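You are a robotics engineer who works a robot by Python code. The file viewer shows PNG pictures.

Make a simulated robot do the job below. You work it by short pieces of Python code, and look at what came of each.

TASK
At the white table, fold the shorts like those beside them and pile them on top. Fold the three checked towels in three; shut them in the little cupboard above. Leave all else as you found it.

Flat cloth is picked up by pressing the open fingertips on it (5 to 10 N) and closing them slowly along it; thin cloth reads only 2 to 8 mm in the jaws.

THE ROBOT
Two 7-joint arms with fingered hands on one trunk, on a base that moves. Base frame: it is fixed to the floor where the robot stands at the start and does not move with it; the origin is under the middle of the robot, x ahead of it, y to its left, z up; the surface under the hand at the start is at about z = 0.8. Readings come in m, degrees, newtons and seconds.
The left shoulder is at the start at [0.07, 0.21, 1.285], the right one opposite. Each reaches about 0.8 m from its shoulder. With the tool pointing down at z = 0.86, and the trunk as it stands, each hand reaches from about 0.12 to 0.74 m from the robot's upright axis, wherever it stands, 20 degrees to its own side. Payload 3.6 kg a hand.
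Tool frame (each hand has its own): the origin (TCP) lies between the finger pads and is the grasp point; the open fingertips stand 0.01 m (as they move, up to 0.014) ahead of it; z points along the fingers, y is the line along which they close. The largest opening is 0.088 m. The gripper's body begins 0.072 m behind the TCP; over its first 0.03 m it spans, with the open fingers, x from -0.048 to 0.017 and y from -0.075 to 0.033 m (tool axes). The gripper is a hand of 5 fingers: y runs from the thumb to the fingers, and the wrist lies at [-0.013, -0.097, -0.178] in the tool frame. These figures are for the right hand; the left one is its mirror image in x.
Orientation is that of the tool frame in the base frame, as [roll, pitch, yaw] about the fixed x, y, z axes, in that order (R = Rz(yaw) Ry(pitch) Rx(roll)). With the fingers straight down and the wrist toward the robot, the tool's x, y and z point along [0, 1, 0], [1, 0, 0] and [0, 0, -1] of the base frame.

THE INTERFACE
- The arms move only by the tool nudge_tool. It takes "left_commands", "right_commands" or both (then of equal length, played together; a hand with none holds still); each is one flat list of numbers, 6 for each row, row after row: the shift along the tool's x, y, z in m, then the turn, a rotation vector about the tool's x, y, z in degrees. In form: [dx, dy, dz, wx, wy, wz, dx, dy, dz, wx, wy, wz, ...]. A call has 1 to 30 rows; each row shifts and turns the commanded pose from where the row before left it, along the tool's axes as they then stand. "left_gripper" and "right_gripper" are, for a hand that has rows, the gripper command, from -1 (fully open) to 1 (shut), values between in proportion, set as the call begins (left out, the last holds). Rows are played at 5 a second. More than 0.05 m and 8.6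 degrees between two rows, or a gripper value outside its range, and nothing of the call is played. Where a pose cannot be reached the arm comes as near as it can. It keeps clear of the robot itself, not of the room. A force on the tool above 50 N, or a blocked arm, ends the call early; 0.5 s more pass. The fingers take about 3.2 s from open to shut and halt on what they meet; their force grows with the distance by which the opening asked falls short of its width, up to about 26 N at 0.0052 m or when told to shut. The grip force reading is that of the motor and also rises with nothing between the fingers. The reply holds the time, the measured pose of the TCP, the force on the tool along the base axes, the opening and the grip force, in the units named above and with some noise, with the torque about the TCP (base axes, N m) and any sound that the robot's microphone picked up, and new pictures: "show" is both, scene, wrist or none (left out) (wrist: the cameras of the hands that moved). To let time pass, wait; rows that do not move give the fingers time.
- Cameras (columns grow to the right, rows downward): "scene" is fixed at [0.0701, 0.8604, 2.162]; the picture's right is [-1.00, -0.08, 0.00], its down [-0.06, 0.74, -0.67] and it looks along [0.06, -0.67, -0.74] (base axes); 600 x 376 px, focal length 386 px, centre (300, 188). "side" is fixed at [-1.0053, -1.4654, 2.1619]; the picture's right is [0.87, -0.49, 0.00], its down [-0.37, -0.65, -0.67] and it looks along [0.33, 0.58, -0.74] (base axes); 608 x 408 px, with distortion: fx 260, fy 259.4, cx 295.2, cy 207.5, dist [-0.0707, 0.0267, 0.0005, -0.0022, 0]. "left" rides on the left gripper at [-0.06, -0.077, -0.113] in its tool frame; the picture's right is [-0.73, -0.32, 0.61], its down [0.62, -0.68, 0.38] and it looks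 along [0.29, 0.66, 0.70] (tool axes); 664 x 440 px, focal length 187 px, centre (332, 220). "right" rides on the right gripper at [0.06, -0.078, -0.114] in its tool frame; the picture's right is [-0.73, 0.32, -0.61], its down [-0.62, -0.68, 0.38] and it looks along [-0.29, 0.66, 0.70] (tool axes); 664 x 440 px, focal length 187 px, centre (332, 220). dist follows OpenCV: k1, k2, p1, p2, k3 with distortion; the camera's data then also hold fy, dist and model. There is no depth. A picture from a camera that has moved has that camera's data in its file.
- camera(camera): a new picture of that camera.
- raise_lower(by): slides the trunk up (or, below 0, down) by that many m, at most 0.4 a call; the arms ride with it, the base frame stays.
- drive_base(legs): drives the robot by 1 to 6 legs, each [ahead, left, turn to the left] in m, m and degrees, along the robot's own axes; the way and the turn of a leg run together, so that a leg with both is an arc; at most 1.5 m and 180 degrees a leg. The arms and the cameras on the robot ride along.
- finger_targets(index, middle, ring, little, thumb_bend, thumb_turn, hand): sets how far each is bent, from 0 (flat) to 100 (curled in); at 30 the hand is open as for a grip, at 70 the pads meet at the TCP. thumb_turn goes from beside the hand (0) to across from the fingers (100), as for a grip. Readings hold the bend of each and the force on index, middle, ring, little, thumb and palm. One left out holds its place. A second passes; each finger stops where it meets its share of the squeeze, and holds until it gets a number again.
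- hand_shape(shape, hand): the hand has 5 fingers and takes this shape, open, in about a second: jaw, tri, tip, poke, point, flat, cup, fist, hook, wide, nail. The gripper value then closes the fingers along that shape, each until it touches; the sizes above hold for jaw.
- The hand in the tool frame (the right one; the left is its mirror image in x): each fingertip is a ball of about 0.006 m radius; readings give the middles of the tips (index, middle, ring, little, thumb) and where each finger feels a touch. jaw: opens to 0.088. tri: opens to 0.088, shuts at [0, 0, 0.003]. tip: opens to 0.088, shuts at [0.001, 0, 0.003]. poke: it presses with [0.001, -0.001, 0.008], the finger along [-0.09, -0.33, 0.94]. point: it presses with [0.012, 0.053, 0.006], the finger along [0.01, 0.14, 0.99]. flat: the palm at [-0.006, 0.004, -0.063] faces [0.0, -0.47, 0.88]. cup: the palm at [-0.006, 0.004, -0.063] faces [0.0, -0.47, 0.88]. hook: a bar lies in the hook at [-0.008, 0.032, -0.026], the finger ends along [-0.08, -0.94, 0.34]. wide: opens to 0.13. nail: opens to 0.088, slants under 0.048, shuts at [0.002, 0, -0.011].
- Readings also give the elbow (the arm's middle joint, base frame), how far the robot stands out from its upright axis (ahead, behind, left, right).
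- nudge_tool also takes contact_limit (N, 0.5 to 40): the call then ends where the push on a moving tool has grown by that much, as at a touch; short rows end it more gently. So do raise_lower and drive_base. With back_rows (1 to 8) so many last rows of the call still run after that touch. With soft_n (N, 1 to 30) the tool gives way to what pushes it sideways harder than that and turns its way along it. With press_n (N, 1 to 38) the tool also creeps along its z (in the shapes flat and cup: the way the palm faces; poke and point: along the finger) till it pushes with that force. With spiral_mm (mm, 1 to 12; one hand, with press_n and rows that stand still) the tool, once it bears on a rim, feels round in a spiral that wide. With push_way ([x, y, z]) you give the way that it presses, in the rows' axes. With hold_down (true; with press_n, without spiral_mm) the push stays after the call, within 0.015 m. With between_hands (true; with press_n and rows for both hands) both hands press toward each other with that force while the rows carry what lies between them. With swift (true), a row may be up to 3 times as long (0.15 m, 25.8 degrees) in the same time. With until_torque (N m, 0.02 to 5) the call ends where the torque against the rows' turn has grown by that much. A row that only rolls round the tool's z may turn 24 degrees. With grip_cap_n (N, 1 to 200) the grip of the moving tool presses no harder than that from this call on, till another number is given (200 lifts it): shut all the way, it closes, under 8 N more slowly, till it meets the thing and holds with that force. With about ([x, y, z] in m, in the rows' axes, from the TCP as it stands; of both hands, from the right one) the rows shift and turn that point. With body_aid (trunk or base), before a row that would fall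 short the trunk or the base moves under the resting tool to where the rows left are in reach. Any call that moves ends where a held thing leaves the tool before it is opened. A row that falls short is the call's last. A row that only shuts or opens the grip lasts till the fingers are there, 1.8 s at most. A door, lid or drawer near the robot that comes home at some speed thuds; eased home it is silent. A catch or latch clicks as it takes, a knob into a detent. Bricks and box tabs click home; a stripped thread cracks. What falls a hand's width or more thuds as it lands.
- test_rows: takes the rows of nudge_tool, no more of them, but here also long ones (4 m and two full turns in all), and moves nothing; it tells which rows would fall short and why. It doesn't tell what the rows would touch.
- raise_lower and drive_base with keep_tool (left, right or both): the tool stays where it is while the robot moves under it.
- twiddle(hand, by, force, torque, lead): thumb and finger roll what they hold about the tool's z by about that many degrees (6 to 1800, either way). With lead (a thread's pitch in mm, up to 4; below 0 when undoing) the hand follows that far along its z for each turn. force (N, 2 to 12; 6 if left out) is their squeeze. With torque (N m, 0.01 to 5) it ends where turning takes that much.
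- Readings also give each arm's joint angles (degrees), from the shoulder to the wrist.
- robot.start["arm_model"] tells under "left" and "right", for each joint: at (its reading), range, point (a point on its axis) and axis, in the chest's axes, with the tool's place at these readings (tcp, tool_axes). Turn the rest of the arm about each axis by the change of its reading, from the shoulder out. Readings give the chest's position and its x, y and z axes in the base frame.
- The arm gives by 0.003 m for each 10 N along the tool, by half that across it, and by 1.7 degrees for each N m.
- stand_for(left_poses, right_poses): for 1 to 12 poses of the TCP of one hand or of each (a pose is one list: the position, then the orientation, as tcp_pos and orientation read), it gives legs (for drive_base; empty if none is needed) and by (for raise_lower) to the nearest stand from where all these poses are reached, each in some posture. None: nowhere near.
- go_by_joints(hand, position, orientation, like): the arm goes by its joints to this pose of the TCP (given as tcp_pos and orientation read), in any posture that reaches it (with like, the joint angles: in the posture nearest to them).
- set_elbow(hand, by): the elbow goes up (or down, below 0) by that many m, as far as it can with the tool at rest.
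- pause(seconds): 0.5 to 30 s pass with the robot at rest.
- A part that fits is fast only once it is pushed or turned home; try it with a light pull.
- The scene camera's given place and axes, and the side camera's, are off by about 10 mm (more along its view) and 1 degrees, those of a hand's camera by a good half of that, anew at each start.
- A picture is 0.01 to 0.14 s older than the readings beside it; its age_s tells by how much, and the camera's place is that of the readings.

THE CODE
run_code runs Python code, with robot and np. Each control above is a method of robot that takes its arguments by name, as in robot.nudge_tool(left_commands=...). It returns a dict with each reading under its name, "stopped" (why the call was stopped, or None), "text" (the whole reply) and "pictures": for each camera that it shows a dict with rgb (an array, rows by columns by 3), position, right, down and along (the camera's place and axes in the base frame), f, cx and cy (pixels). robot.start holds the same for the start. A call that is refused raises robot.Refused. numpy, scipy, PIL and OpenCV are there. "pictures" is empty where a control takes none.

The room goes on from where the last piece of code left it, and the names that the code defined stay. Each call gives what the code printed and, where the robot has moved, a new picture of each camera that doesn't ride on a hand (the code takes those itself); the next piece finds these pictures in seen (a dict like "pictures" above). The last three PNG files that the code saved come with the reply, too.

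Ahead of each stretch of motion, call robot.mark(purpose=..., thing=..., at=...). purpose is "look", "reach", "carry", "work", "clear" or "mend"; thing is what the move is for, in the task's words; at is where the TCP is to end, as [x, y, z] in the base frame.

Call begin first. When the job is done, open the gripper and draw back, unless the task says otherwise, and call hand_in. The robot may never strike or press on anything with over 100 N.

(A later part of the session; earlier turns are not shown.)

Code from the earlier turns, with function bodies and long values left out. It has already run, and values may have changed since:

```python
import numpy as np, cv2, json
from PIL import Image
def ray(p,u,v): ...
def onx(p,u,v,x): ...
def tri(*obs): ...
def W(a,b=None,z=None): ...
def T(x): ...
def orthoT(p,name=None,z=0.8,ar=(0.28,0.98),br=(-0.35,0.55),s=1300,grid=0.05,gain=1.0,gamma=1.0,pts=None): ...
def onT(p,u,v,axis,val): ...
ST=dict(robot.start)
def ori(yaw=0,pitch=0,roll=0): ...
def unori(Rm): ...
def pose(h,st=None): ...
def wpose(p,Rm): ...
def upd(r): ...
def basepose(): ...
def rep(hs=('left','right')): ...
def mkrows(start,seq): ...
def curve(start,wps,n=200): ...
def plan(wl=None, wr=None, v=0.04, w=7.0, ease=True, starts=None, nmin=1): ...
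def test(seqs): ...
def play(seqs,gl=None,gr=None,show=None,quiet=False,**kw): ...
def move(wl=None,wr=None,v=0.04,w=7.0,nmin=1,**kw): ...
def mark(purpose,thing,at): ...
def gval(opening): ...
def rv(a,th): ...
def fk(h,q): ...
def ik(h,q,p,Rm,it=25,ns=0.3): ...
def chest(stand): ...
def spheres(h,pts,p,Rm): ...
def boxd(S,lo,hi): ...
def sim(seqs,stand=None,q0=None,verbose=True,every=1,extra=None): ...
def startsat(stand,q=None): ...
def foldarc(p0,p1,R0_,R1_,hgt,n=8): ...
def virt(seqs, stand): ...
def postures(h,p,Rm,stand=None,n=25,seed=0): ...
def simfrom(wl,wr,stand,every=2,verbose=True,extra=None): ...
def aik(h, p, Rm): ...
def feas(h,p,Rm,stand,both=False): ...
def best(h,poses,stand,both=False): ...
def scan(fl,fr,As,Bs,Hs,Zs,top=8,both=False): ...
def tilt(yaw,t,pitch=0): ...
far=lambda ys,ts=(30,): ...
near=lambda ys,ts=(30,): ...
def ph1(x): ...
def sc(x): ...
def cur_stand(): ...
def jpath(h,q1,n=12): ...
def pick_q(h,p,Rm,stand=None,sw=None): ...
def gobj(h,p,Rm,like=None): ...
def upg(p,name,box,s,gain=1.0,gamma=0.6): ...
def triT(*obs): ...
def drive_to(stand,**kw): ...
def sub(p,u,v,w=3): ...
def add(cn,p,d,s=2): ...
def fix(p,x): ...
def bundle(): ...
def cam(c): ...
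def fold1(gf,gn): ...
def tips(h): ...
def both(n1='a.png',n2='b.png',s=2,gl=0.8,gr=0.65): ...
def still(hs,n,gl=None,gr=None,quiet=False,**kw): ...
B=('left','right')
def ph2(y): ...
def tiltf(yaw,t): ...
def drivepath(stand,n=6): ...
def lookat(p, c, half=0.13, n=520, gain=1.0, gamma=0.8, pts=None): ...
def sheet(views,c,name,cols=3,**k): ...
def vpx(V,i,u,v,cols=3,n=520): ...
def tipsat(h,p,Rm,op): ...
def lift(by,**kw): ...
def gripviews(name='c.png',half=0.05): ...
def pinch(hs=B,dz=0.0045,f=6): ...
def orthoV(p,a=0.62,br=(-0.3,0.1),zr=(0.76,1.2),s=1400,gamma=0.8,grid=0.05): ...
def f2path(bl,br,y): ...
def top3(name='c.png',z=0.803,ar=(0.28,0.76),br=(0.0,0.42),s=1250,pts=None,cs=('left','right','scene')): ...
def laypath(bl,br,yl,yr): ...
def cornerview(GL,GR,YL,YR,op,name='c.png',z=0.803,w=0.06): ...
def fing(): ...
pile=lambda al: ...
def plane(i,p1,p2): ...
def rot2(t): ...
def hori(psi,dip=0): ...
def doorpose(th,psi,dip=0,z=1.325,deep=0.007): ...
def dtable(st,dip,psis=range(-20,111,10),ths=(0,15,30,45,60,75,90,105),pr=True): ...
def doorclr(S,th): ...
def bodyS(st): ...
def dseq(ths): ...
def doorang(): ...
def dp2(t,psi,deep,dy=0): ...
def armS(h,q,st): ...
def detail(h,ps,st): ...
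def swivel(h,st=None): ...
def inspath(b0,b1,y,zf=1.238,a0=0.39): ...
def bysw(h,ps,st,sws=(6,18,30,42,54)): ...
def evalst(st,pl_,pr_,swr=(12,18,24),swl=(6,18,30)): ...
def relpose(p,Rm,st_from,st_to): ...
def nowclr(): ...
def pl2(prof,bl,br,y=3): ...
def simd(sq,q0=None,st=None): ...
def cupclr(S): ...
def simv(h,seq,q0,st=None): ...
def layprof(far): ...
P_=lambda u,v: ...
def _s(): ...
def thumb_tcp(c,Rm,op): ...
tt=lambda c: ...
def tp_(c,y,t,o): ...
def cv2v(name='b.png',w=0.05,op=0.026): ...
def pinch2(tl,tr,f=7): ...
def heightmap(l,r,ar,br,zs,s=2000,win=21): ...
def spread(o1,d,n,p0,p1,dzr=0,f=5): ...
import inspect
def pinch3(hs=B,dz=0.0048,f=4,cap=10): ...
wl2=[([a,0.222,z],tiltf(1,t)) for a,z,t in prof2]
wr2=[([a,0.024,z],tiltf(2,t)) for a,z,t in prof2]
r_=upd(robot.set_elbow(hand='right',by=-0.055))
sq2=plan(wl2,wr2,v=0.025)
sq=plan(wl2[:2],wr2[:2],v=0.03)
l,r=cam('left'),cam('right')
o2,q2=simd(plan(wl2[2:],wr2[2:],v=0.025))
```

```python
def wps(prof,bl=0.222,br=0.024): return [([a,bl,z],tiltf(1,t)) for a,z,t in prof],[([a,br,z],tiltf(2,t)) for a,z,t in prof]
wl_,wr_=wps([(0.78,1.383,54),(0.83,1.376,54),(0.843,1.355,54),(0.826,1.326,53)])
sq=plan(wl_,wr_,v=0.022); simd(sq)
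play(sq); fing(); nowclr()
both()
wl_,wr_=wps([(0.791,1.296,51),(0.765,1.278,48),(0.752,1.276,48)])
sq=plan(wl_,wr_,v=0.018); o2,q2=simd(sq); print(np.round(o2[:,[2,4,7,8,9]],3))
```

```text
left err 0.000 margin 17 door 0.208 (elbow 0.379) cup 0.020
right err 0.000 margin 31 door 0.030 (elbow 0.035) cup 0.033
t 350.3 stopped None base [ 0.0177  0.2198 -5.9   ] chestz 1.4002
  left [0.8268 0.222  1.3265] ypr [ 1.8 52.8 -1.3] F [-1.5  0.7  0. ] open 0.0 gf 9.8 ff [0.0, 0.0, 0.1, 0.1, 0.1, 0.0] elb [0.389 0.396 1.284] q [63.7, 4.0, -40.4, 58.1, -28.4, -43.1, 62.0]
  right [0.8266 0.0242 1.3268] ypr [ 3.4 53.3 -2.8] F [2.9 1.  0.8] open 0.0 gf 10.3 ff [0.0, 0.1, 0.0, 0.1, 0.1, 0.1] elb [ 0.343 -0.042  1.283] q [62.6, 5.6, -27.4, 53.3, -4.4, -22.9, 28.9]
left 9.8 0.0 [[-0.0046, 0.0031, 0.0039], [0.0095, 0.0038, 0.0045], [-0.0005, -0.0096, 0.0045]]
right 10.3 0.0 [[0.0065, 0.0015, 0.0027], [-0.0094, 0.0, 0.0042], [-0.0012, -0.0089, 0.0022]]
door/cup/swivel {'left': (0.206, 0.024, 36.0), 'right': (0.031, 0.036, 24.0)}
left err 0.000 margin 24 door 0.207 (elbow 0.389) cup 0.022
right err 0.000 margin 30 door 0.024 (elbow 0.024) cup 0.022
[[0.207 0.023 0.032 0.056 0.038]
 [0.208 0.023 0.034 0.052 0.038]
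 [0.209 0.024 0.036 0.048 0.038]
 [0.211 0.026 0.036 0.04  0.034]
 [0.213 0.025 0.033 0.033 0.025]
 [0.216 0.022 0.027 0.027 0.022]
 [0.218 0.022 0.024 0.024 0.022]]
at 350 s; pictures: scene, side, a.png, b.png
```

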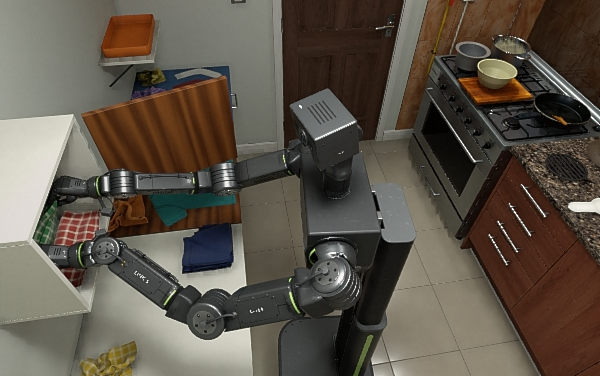

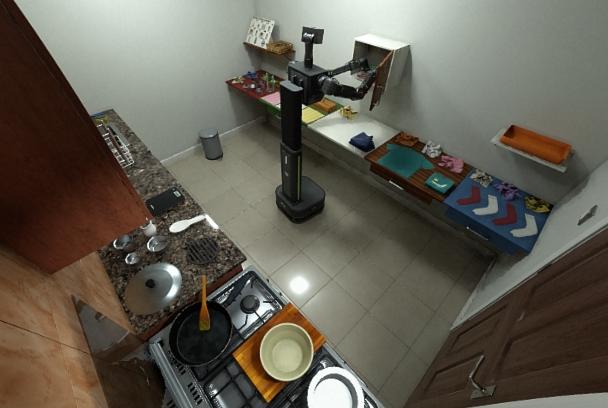

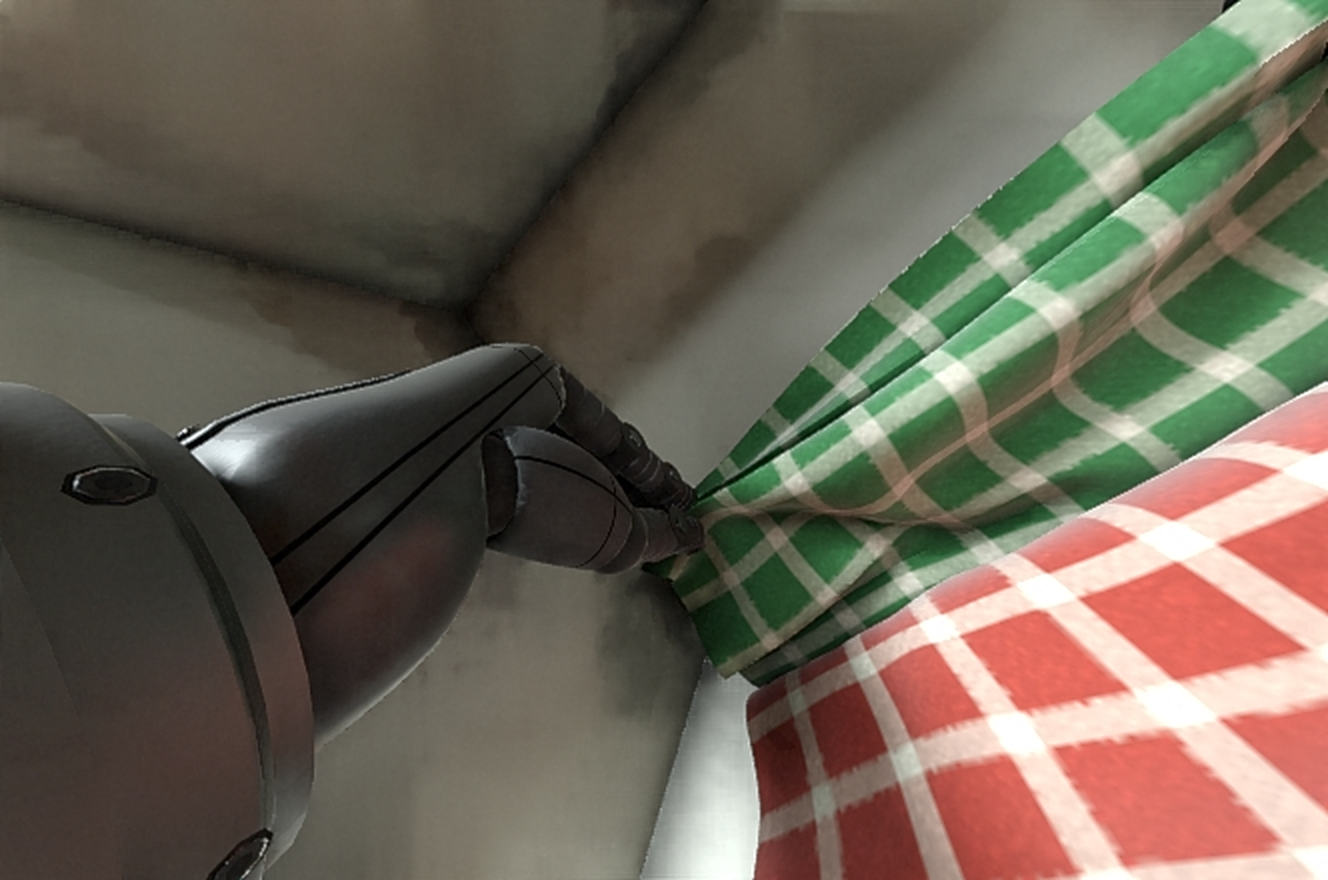

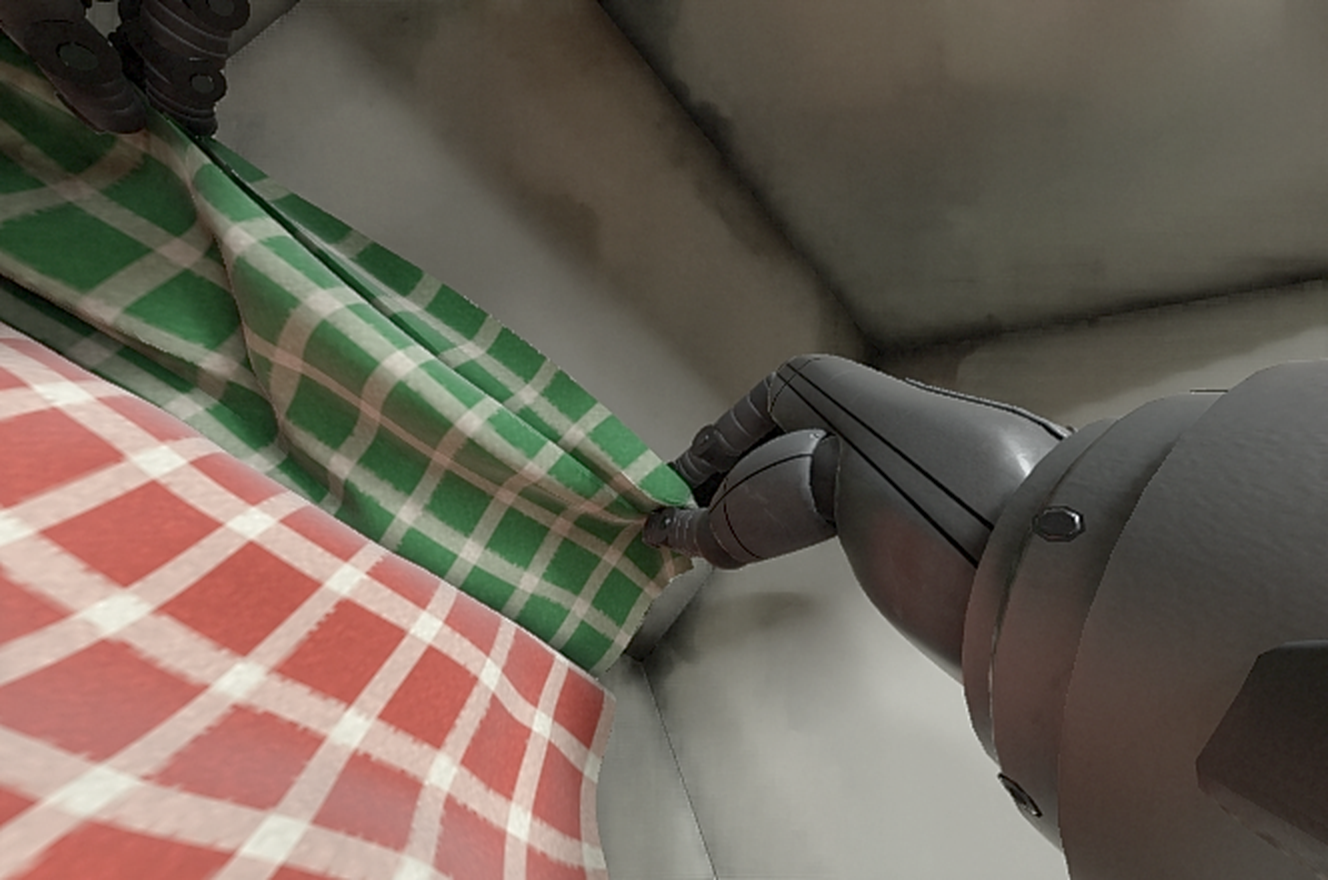

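```python
wl_,wr_=wps([(0.795,1.304,51),(0.768,1.284,48),(0.752,1.278,48)])
sq=plan(wl_,wr_,v=0.016); play(sq); fing(); nowclr()
both()
s=cam('scene'); Image.fromarray(lookat(s,np.array([0.78,0.12,1.25]),0.17,800)['rgb']).save('c.png')
```

```text
t 352.5 stopped None base [ 0.0177  0.2198 -5.9   ] chestz 1.4001
  left [0.7516 0.2219 1.2787] ypr [ 1.3 48.5 -0.9] F [-1.5  0.3 -1.3] open 0.0 gf 9.9 ff [0.1, 0.1, 0.0, 0.0, 0.0, 0.0] elb [0.358 0.43  1.224] q [50.9, 9.9, -42.0, 82.2, -25.2, -56.7, 57.4]
  right [0.7515 0.0235 1.2782] ypr [ 2.8 47.8 -1.9] F [2.4 0.2 1.2] open 0.0 gf 10.3 ff [0.0, 0.0, 0.1, 0.0, 0.0, 0.0] elb [ 0.294 -0.076  1.214] q [47.3, 13.0, -27.4, 80.6, -1.6, -38.1, 28.4]
left 9.9 0.0 [[-0.0046, 0.0031, 0.0039], [0.0095, 0.0038, 0.0045], [-0.0005, -0.0096, 0.0045]]
right 10.3 0.0 [[0.0065, 0.0015, 0.0027], [-0.0094, 0.0, 0.0042], [-0.0012, -0.0089, 0.0022]]
door/cup/swivel {'left': (0.217, 0.027, 36.0), 'right': (0.04, 0.028, 30.0)}
at 353 s; pictures: scene, side, a.png, b.png, c.png
```

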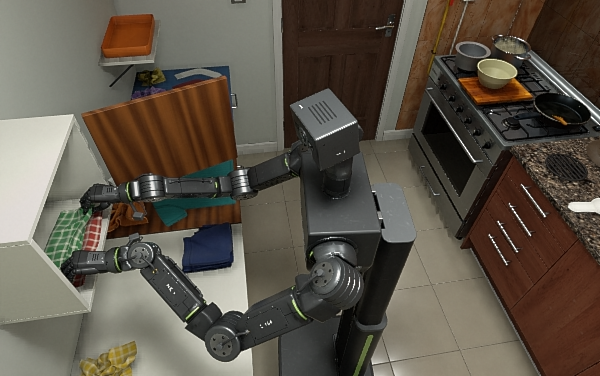

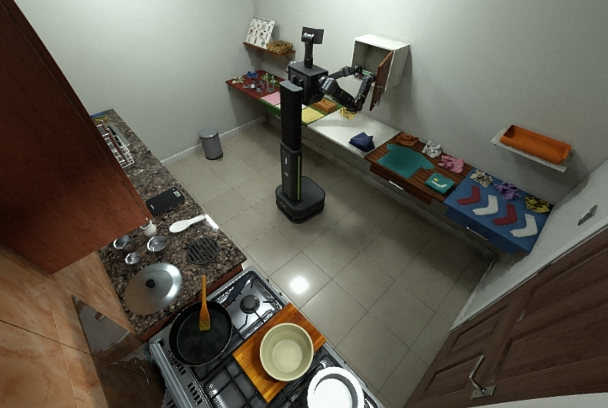

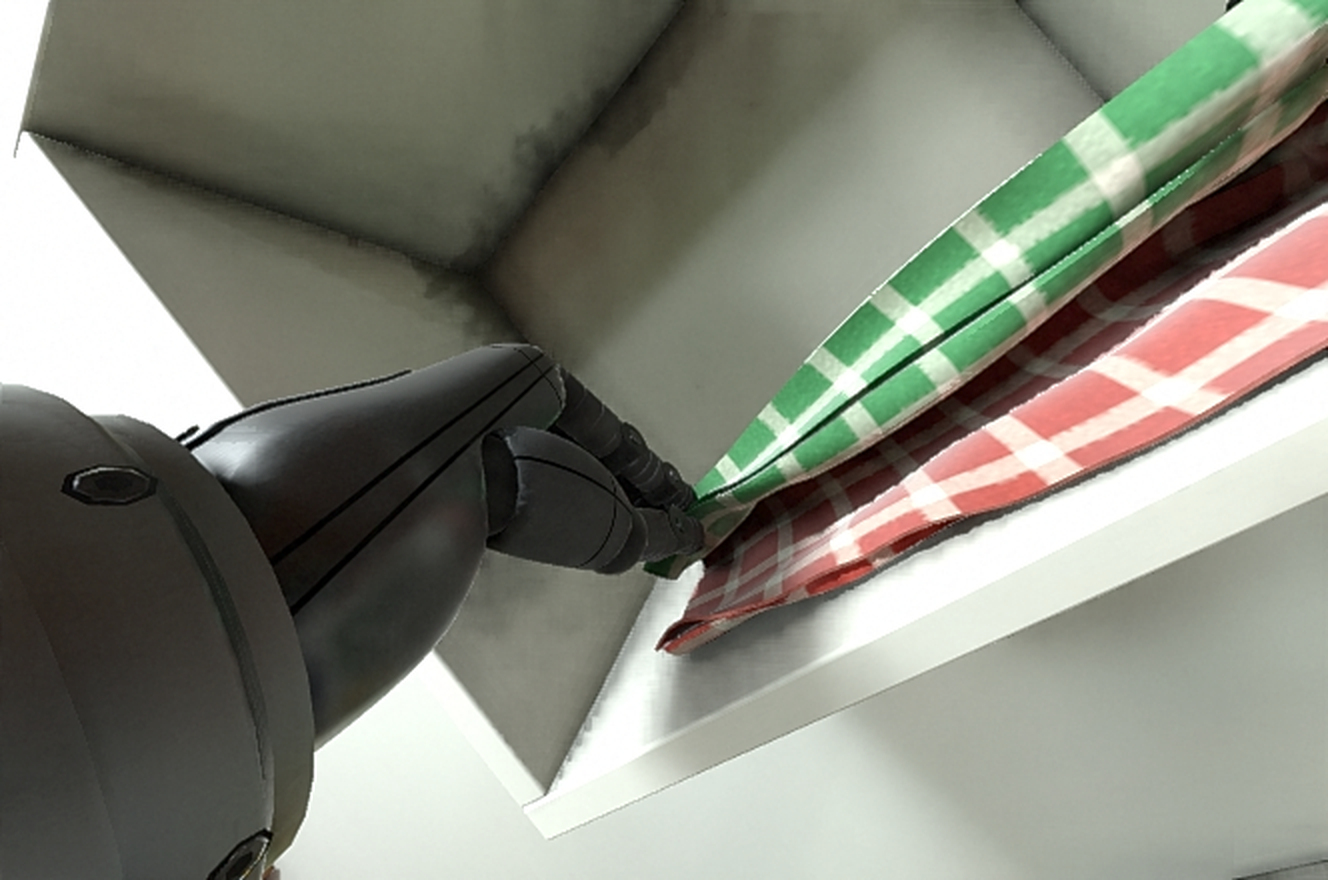

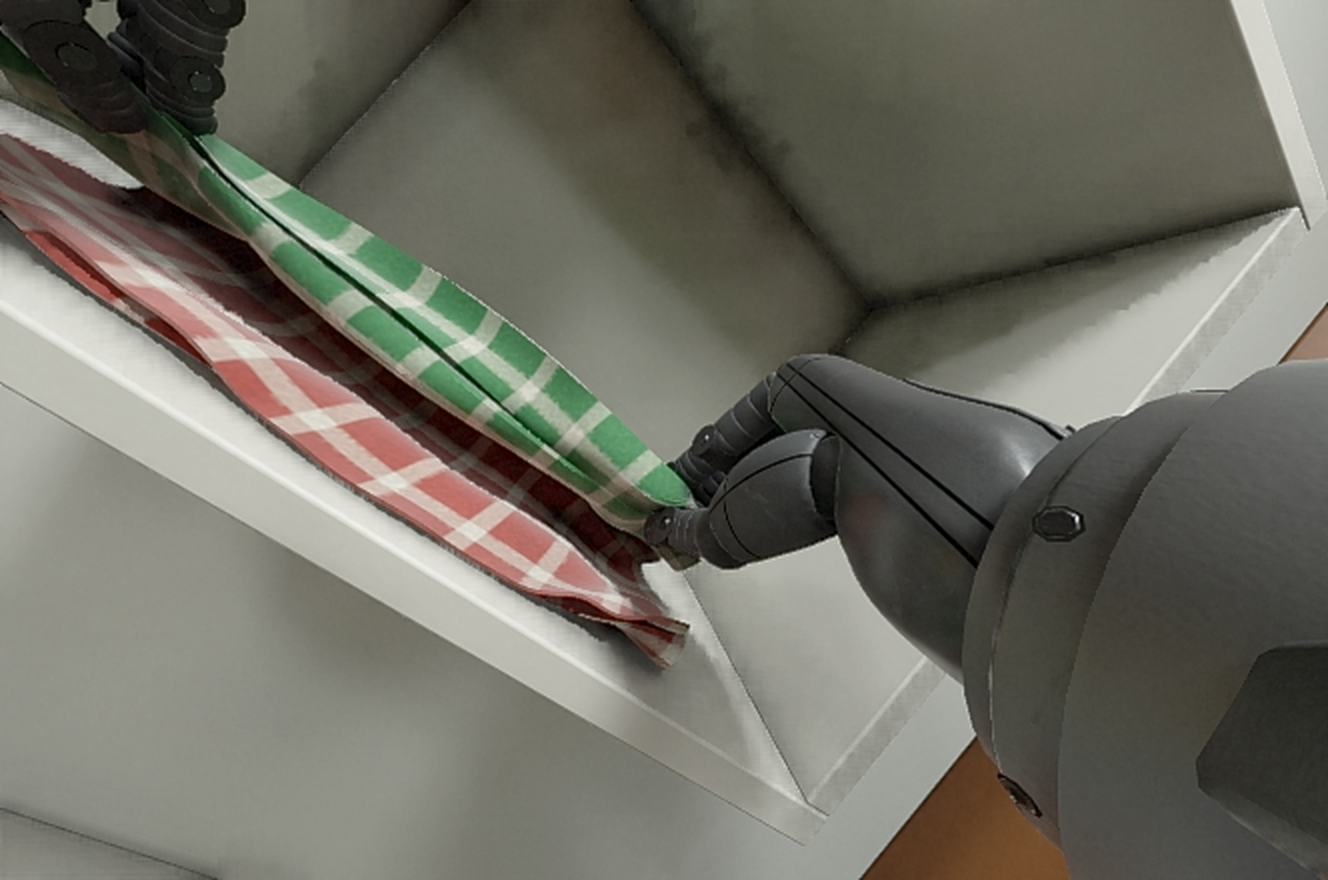

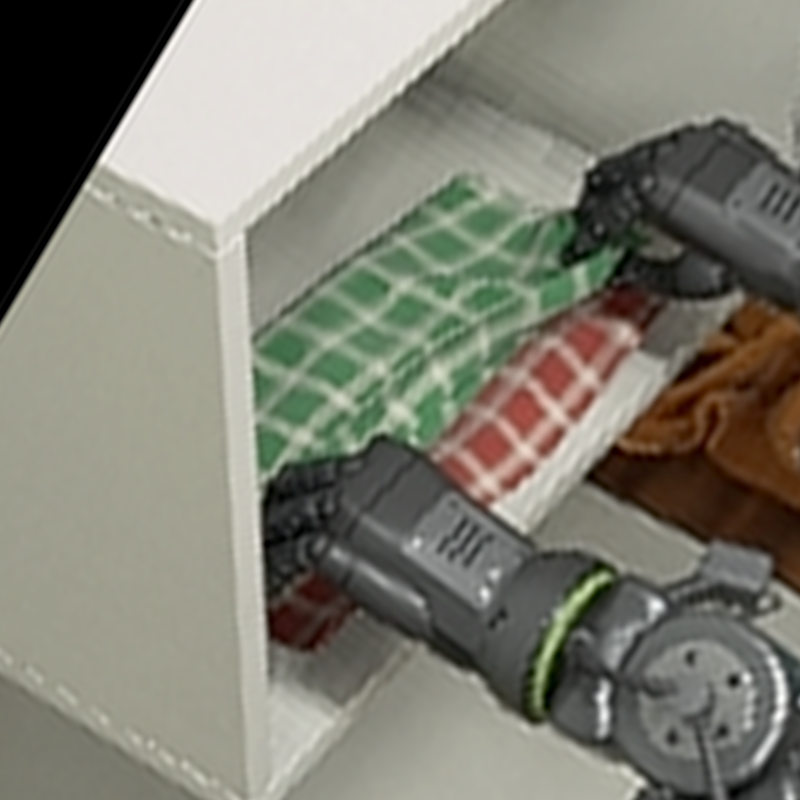

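```python
wl_,wr_=wps([(0.745,1.276,48)])
move(wl_,wr_,v=0.006,nmin=2,quiet=True)
mark('clear','green towel',[0.655,0.222,1.30])
still(B,3,gl=gval(0.024),gr=gval(0.024),quiet=True)
wl_,wr_=wps([(0.72,1.286,48),(0.655,1.30,46)],bl=0.222,br=0.028)
sq=plan(wl_,wr_,v=0.018); o2,q2=simd(sq)
play(sq); nowclr()
both()
s=cam('scene'); Image.fromarray(lookat(s,np.array([0.78,0.12,1.25]),0.17,800)['rgb']).save('c.png')
```

```text
left err 0.000 margin 13 door 0.223 (elbow 0.417) cup 0.025
right err 0.000 margin 24 door 0.018 (elbow 0.018) cup 0.025
t 356.8 stopped None base [ 0.0177  0.2198 -5.9   ] chestz 1.4002
  left [0.6551 0.2218 1.2997] ypr [ 1.3 46.2 -0.9] F [-1.3  0.1  0.2] open 0.0234 gf 0.0 ff [0.0, 0.0, 0.1, 0.0, 0.1, 0.0] elb [0.336 0.449 1.198] q [44.3, 13.3, -42.8, 107.4, -22.9, -75.5, 50.5]
  right [0.6549 0.0276 1.2994] ypr [ 3.3 46.3 -2.6] F [2.3 0.2 1.9] open 0.0238 gf 0.0 ff [0.1, 0.1, 0.1, 0.0, 0.0, 0.0] elb [ 0.25  -0.108  1.184] q [37.5, 19.7, -26.2, 108.6, -0.4, -56.1, 29.2]
door/cup/swivel {'left': (0.247, 0.053, 36.0), 'right': (0.045, 0.069, 30.0)}
at 357 s; pictures: scene, side, a.png, b.png, c.png
```

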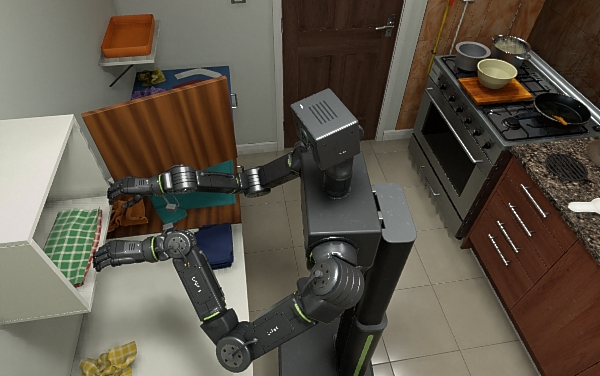

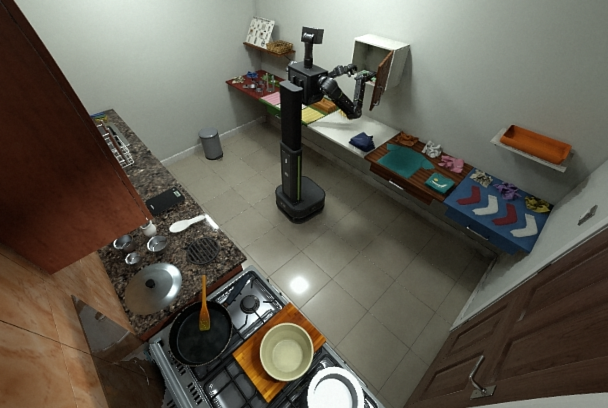

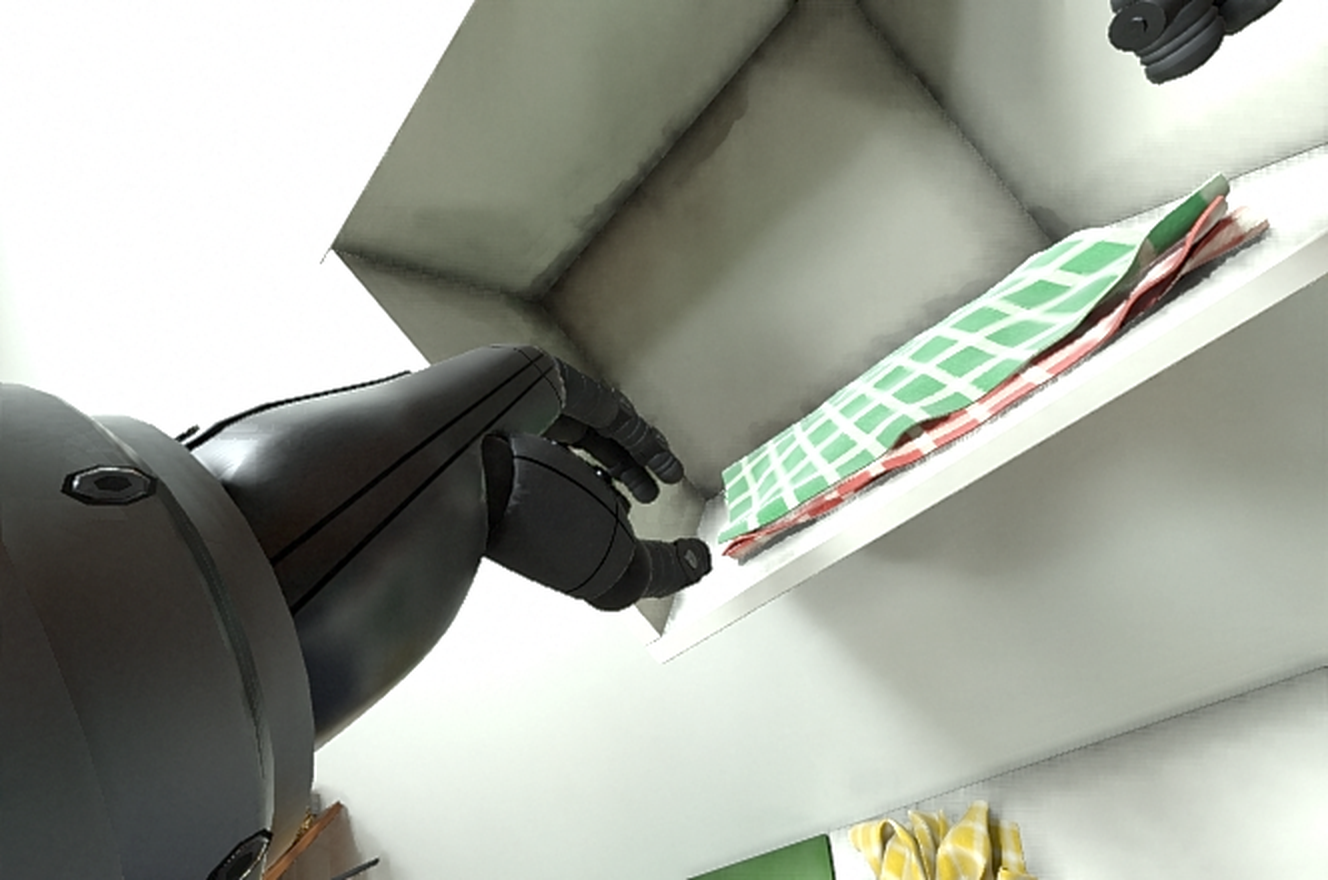

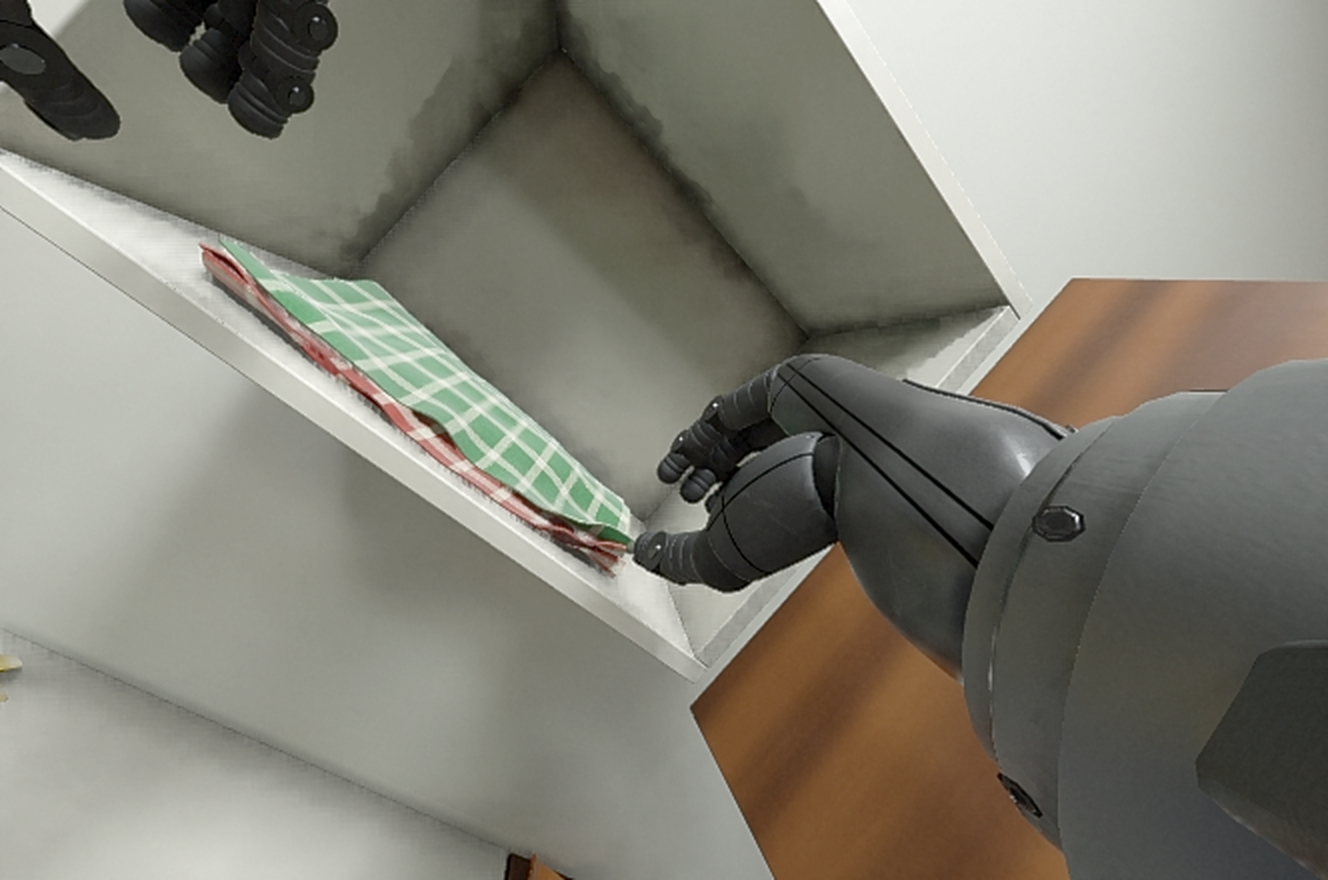

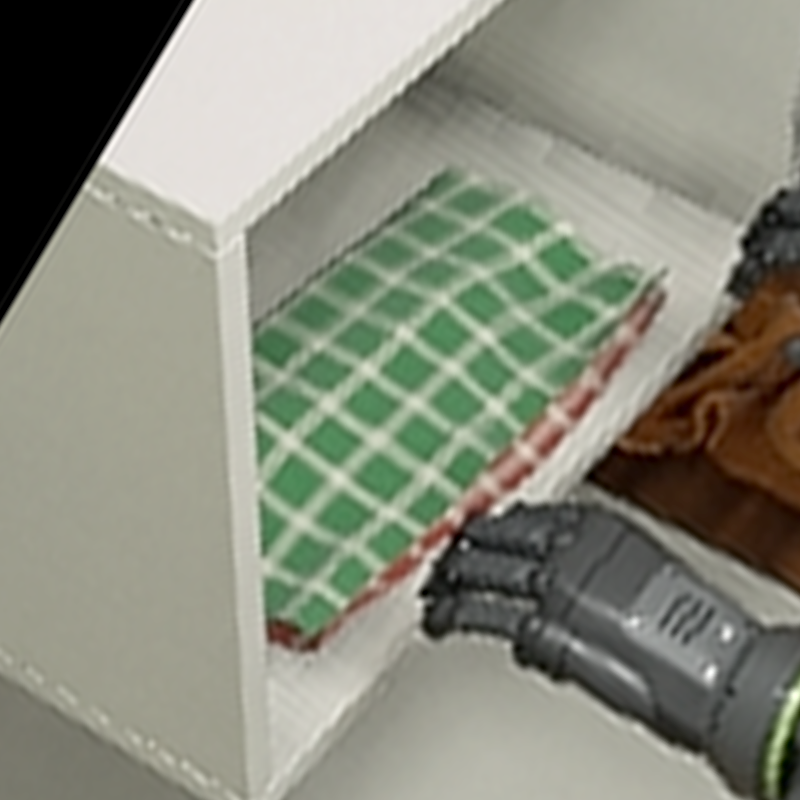

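```python
mark('reach','yellow towel',[0.68,0.2,0.95])
wl=[([0.60,0.26,1.16],tiltf(1,33)),([0.63,0.35,1.02],tiltf(0,16)),([0.675,0.385,0.95],tiltf(0,10))]
wr=[([0.60,0.06,1.16],tiltf(4,33)),([0.63,0.15,1.02],tiltf(10,16)),([0.675,0.185,0.95],tiltf(14,10))]
sq=plan(wl,wr,v=0.04); print(test(sq)[:200]); o,q=simd(sq); print(np.round(o[:,[2,4,7,8,9]],3))
```

```text
every row is in reach
left fingertips at the last pose, as now bent (base frame): [[0.581, 0.536, 0.95], [0.578, 0.55, 0.95], [0.574, 0.563, 0.953], [0.571, 0.576, 0.963], [0.544, 0.532, 0.943]]
right
left err 0.000 margin 9 door 0.253 (elbow 0.436) cup 0.057
right err 0.000 margin 19 door 0.048 (elbow 0.048) cup 0.060
[[0.253 0.057 0.048 0.048 0.069]
 [0.265 0.06  0.056 0.056 0.06 ]
 [0.279 0.063 0.066 0.066 0.062]
 [0.293 0.07  0.079 0.079 0.069]
 [0.307 0.079 0.089 0.089 0.077]
 [0.326 0.092 0.099 0.099 0.09 ]
 [0.347 0.108 0.102 0.102 0.106]
 [0.369 0.122 0.104 0.104 0.117]
 [0.389 0.143 0.107 0.107 0.133]
 [0.405 0.155 0.116 0.116 0.14 ]
 [0.416 0.155 0.132 0.132 0.134]
 [0.421 0.153 0.147 0.147 0.13 ]]
at 357 s; pictures: scene, side
```

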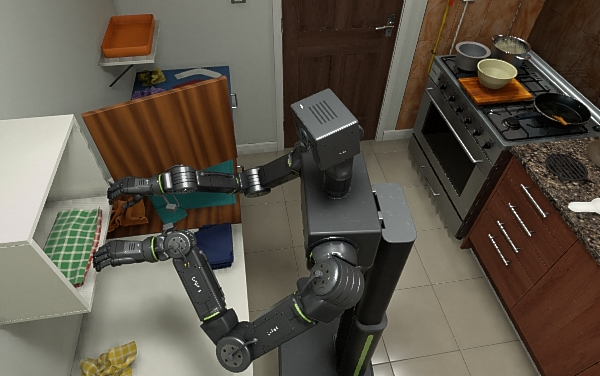

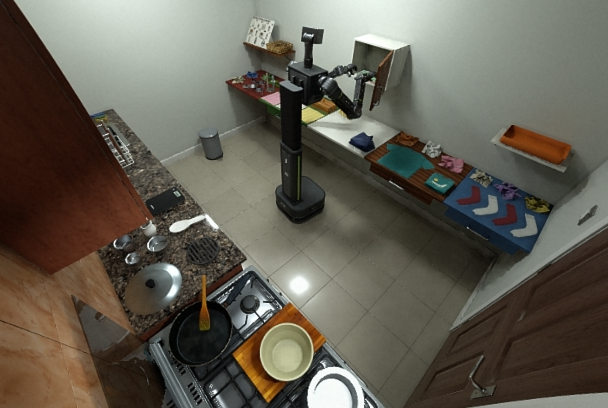

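```python
play(sq,gl=gval(0.036),gr=gval(0.036)); nowclr()
l,r=cam('left'),cam('right'); YL0,YR0=l,r
c=np.array([0.81,0.32,0.815])
Image.fromarray(np.hstack([lookat(l,c,0.14,950,gamma=1.1)['rgb'],lookat(r,c,0.14,950,gamma=0.8)['rgb']])).save('b.png')
Image.fromarray(np.hstack([orthoT(p,z=0.806,ar=(0.68,0.95),br=(0.18,0.48),s=2150,gamma=g) for p,g in((l,1.1),(r,0.8),(cam('scene'),0.9))])).save('c.png')
```

```text
t 360.6 stopped None base [ 0.0177  0.2198 -5.9   ] chestz 1.4001
  left [0.6756 0.3851 0.9491] ypr [-0.2  9.8 -0.2] F [0.2 0.8 0.2] open 0.035 gf 0.0 ff [0.1, 0.0, 0.0, 0.0, 0.0, 0.0] elb [0.275 0.498 1.155] q [28.5, 20.4, -29.7, 67.7, 6.2, -43.9, 34.0]
  right [0.6761 0.1865 0.9508] ypr [14.   9.7 -2.2] F [ 1.   0.3 -0.4] open 0.035 gf 0.0 ff [0.0, 0.0, 0.0, 0.0, 0.1, 0.1] elb [0.303 0.033 1.21 ] q [48.1, -5.5, -54.6, 35.5, 11.8, -31.7, 30.0]
door/cup/swivel {'left': (0.418, 0.148, 36.0), 'right': (0.153, 0.126, 42.0)}
at 361 s; pictures: scene, side, b.png, c.png
```

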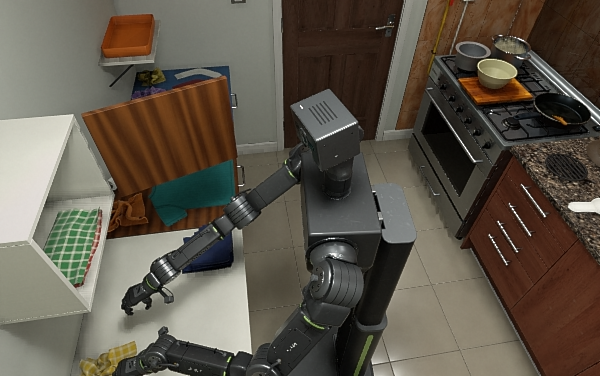

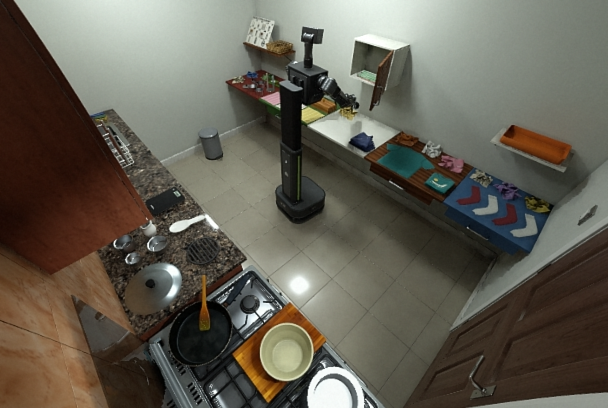

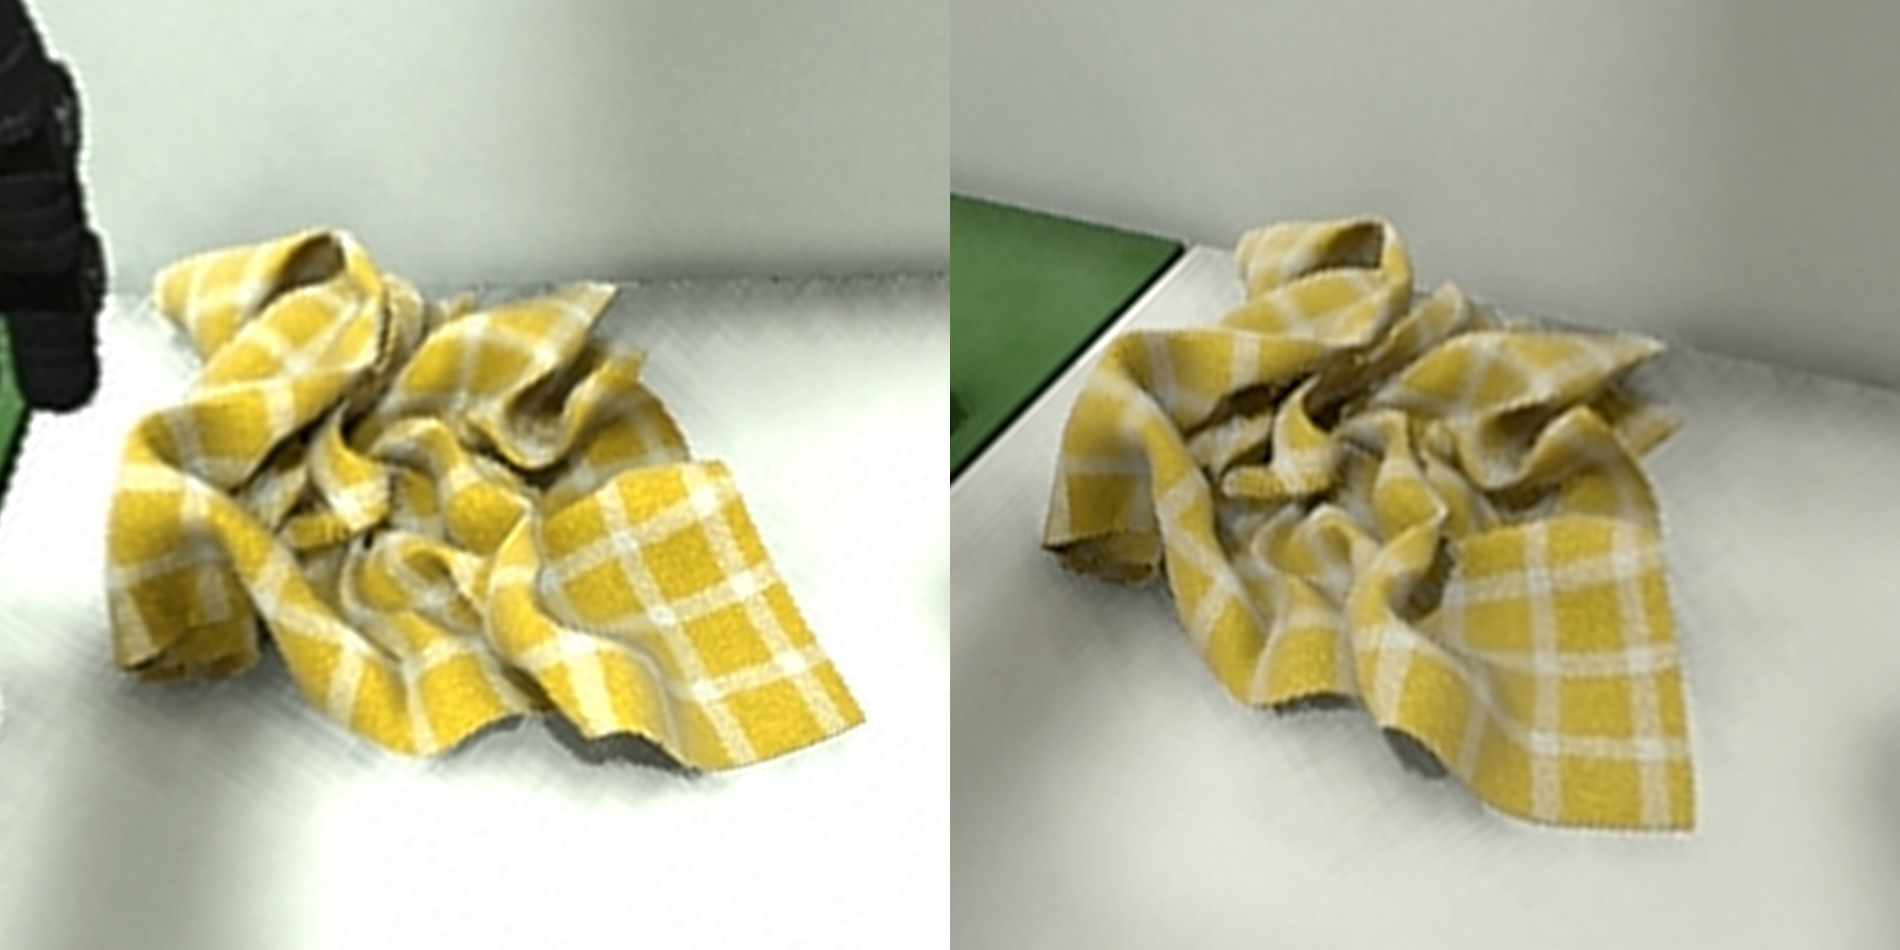

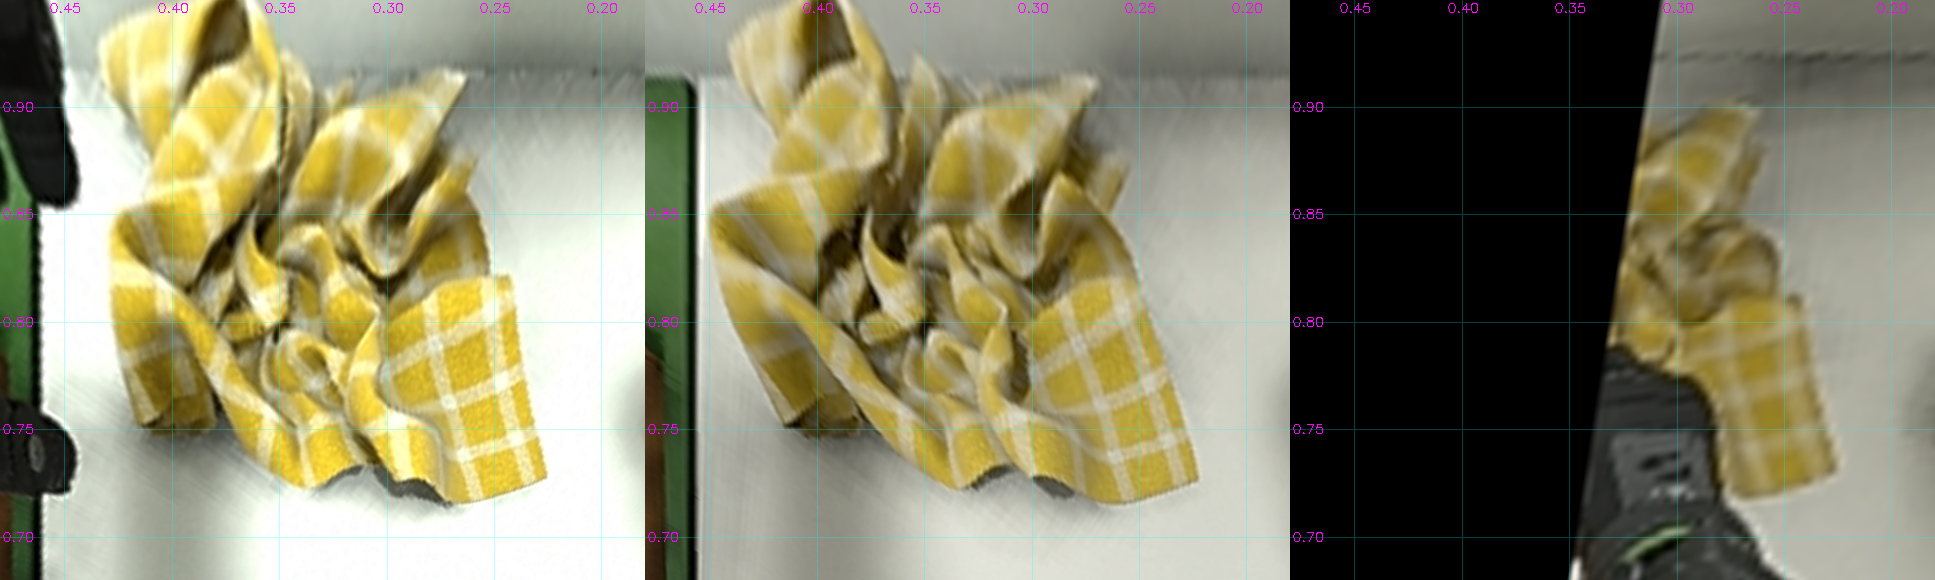

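```python
for y0 in (-65,-50,-35):
    fr={y0:[([0.745,0.248,0.812],ori(y0,1)),([0.65,0.21,0.83],ori(y0+8,2)),([0.58,0.12,0.83],ori(y0+15,2)),([0.57,0.06,0.83],ori(y0+25,2))]}
    fl={0:[([0.76,0.22,0.812],ori(-30,1)),([0.72,0.22,0.812],ori(-40,1))]}
    print(y0); o=scan(fl,fr,[0.125,0.16,0.19],[0.18,0.22,0.26,0.3],[-12,-6,0,6],[1.26,1.3,1.34,1.4],top=5)
    print([x for x in o if x[1][0]==0.125 and x[1][1]<=0.22][:4])
```

```text
-65
(np.float64(1.5), (0.16, 0.3, 0.0, 1.26), 22, 0, 1, -65)
(np.float64(1.1), (0.19, 0.3, 0.0, 1.3), 23, 0, 1, -65)
(np.float64(0.8), (0.19, 0.3, -6.0, 1.26), 36, 0, 1, -65)
(np.float64(-0.2), (0.16, 0.26, 6.0, 1.26), 19, 0, 0, -65)
(np.float64(-0.4), (0.16, 0.3, 6.0, 1.26), 10, 0, 0, -65)
[(np.float64(-99.0), (0.125, 0.18, -12.0, 1.26), 50, 0, -99, -65), (np.float64(-99.0), (0.125, 0.18, -12.0, 1.3), 47, 0, -99, -65), (np.float64(-99.0), (0.125, 0.18, -12.0, 1.34), 35, 0, -99, -65), (np.float64(-99.0), (0.125, 0.18, -6.0, 1.26), 47, 0, -99, -65)]
-50
(np.float64(5.2), (0.16, 0.3, -6.0, 1.26), 33, 0, 5, -50)
(np.float64(4.6), (0.19, 0.3, -12.0, 1.26), 41, 0, 5, -50)
(np.float64(4.5), (0.125, 0.3, 0.0, 1.26), 4, 0, 6, -50)
(np.float64(3.8), (0.16, 0.3, 0.0, 1.26), 22, 0, 4, -50)
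(np.float64(3.8), (0.16, 0.3, 0.0, 1.3), 15, 0, 4, -50)
[(np.float64(-99.0), (0.125, 0.18, -12.0, 1.26), 50, 0, -99, -50), (np.float64(-99.0), (0.125, 0.18, -12.0, 1.3), 47, 0, -99, -50), (np.float64(-99.0), (0.125, 0.18, -12.0, 1.34), 35, 0, -99, -50), (np.float64(-99.0), (0.125, 0.18, -6.0, 1.26), 47, 0, -99, -50)]
-35
(np.float64(10.9), (0.19, 0.3, 0.0, 1.34), 15, 0, 11, -35)
(np.float64(10.5), (0.19, 0.3, -6.0, 1.34), 27, 0, 11, -35)
(np.float64(10.4), (0.125, 0.3, -6.0, 1.26), 26, 0, 10, -35)
(np.float64(10.3), (0.16, 0.3, -6.0, 1.3), 28, 0, 10, -35)
(np.float64(9.4), (0.125, 0.26, 0.0, 1.26), 22, 0, 9, -35)
[(np.float64(5.5), (0.125, 0.22, 6.0, 1.26), 15, 0, 5, -35), (np.float64(-99.0), (0.125, 0.18, -12.0, 1.26), 50, 0, -99, -35), (np.float64(-99.0), (0.125, 0.18, -12.0, 1.3), 47, 0, -99, -35), (np.float64(-99.0), (0.125, 0.18, -12.0, 1.34), 35, 0, -99, -35)]
at 361 s; pictures: none, as the robot has not moved
```

```python
print({k:v for k,v in ST.items() if 'stand' in k or 'out' in k or 'base' in k})
s=cam('side'); sc=cam('scene')
Image.fromarray(np.hstack([lookat(s,np.array([0.35,0.3,0.45]),0.75,950,gamma=0.6)['rgb'],lookat(sc,np.array([0.3,0.2,0.2]),0.5,950,gamma=0.6)['rgb']])).save('b.png')
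both('a.png','c.png',gl=0.7,gr=0.6)
```

```text
{'stands out': [0.71, 0.27, 0.38, 0.27], "left joints allow a turn about the tool's z of": [70.0, -80.0], "right joints allow a turn about the tool's z of": [30.0, -10.0]}
at 361 s; pictures: b.png, a.png, c.png
```

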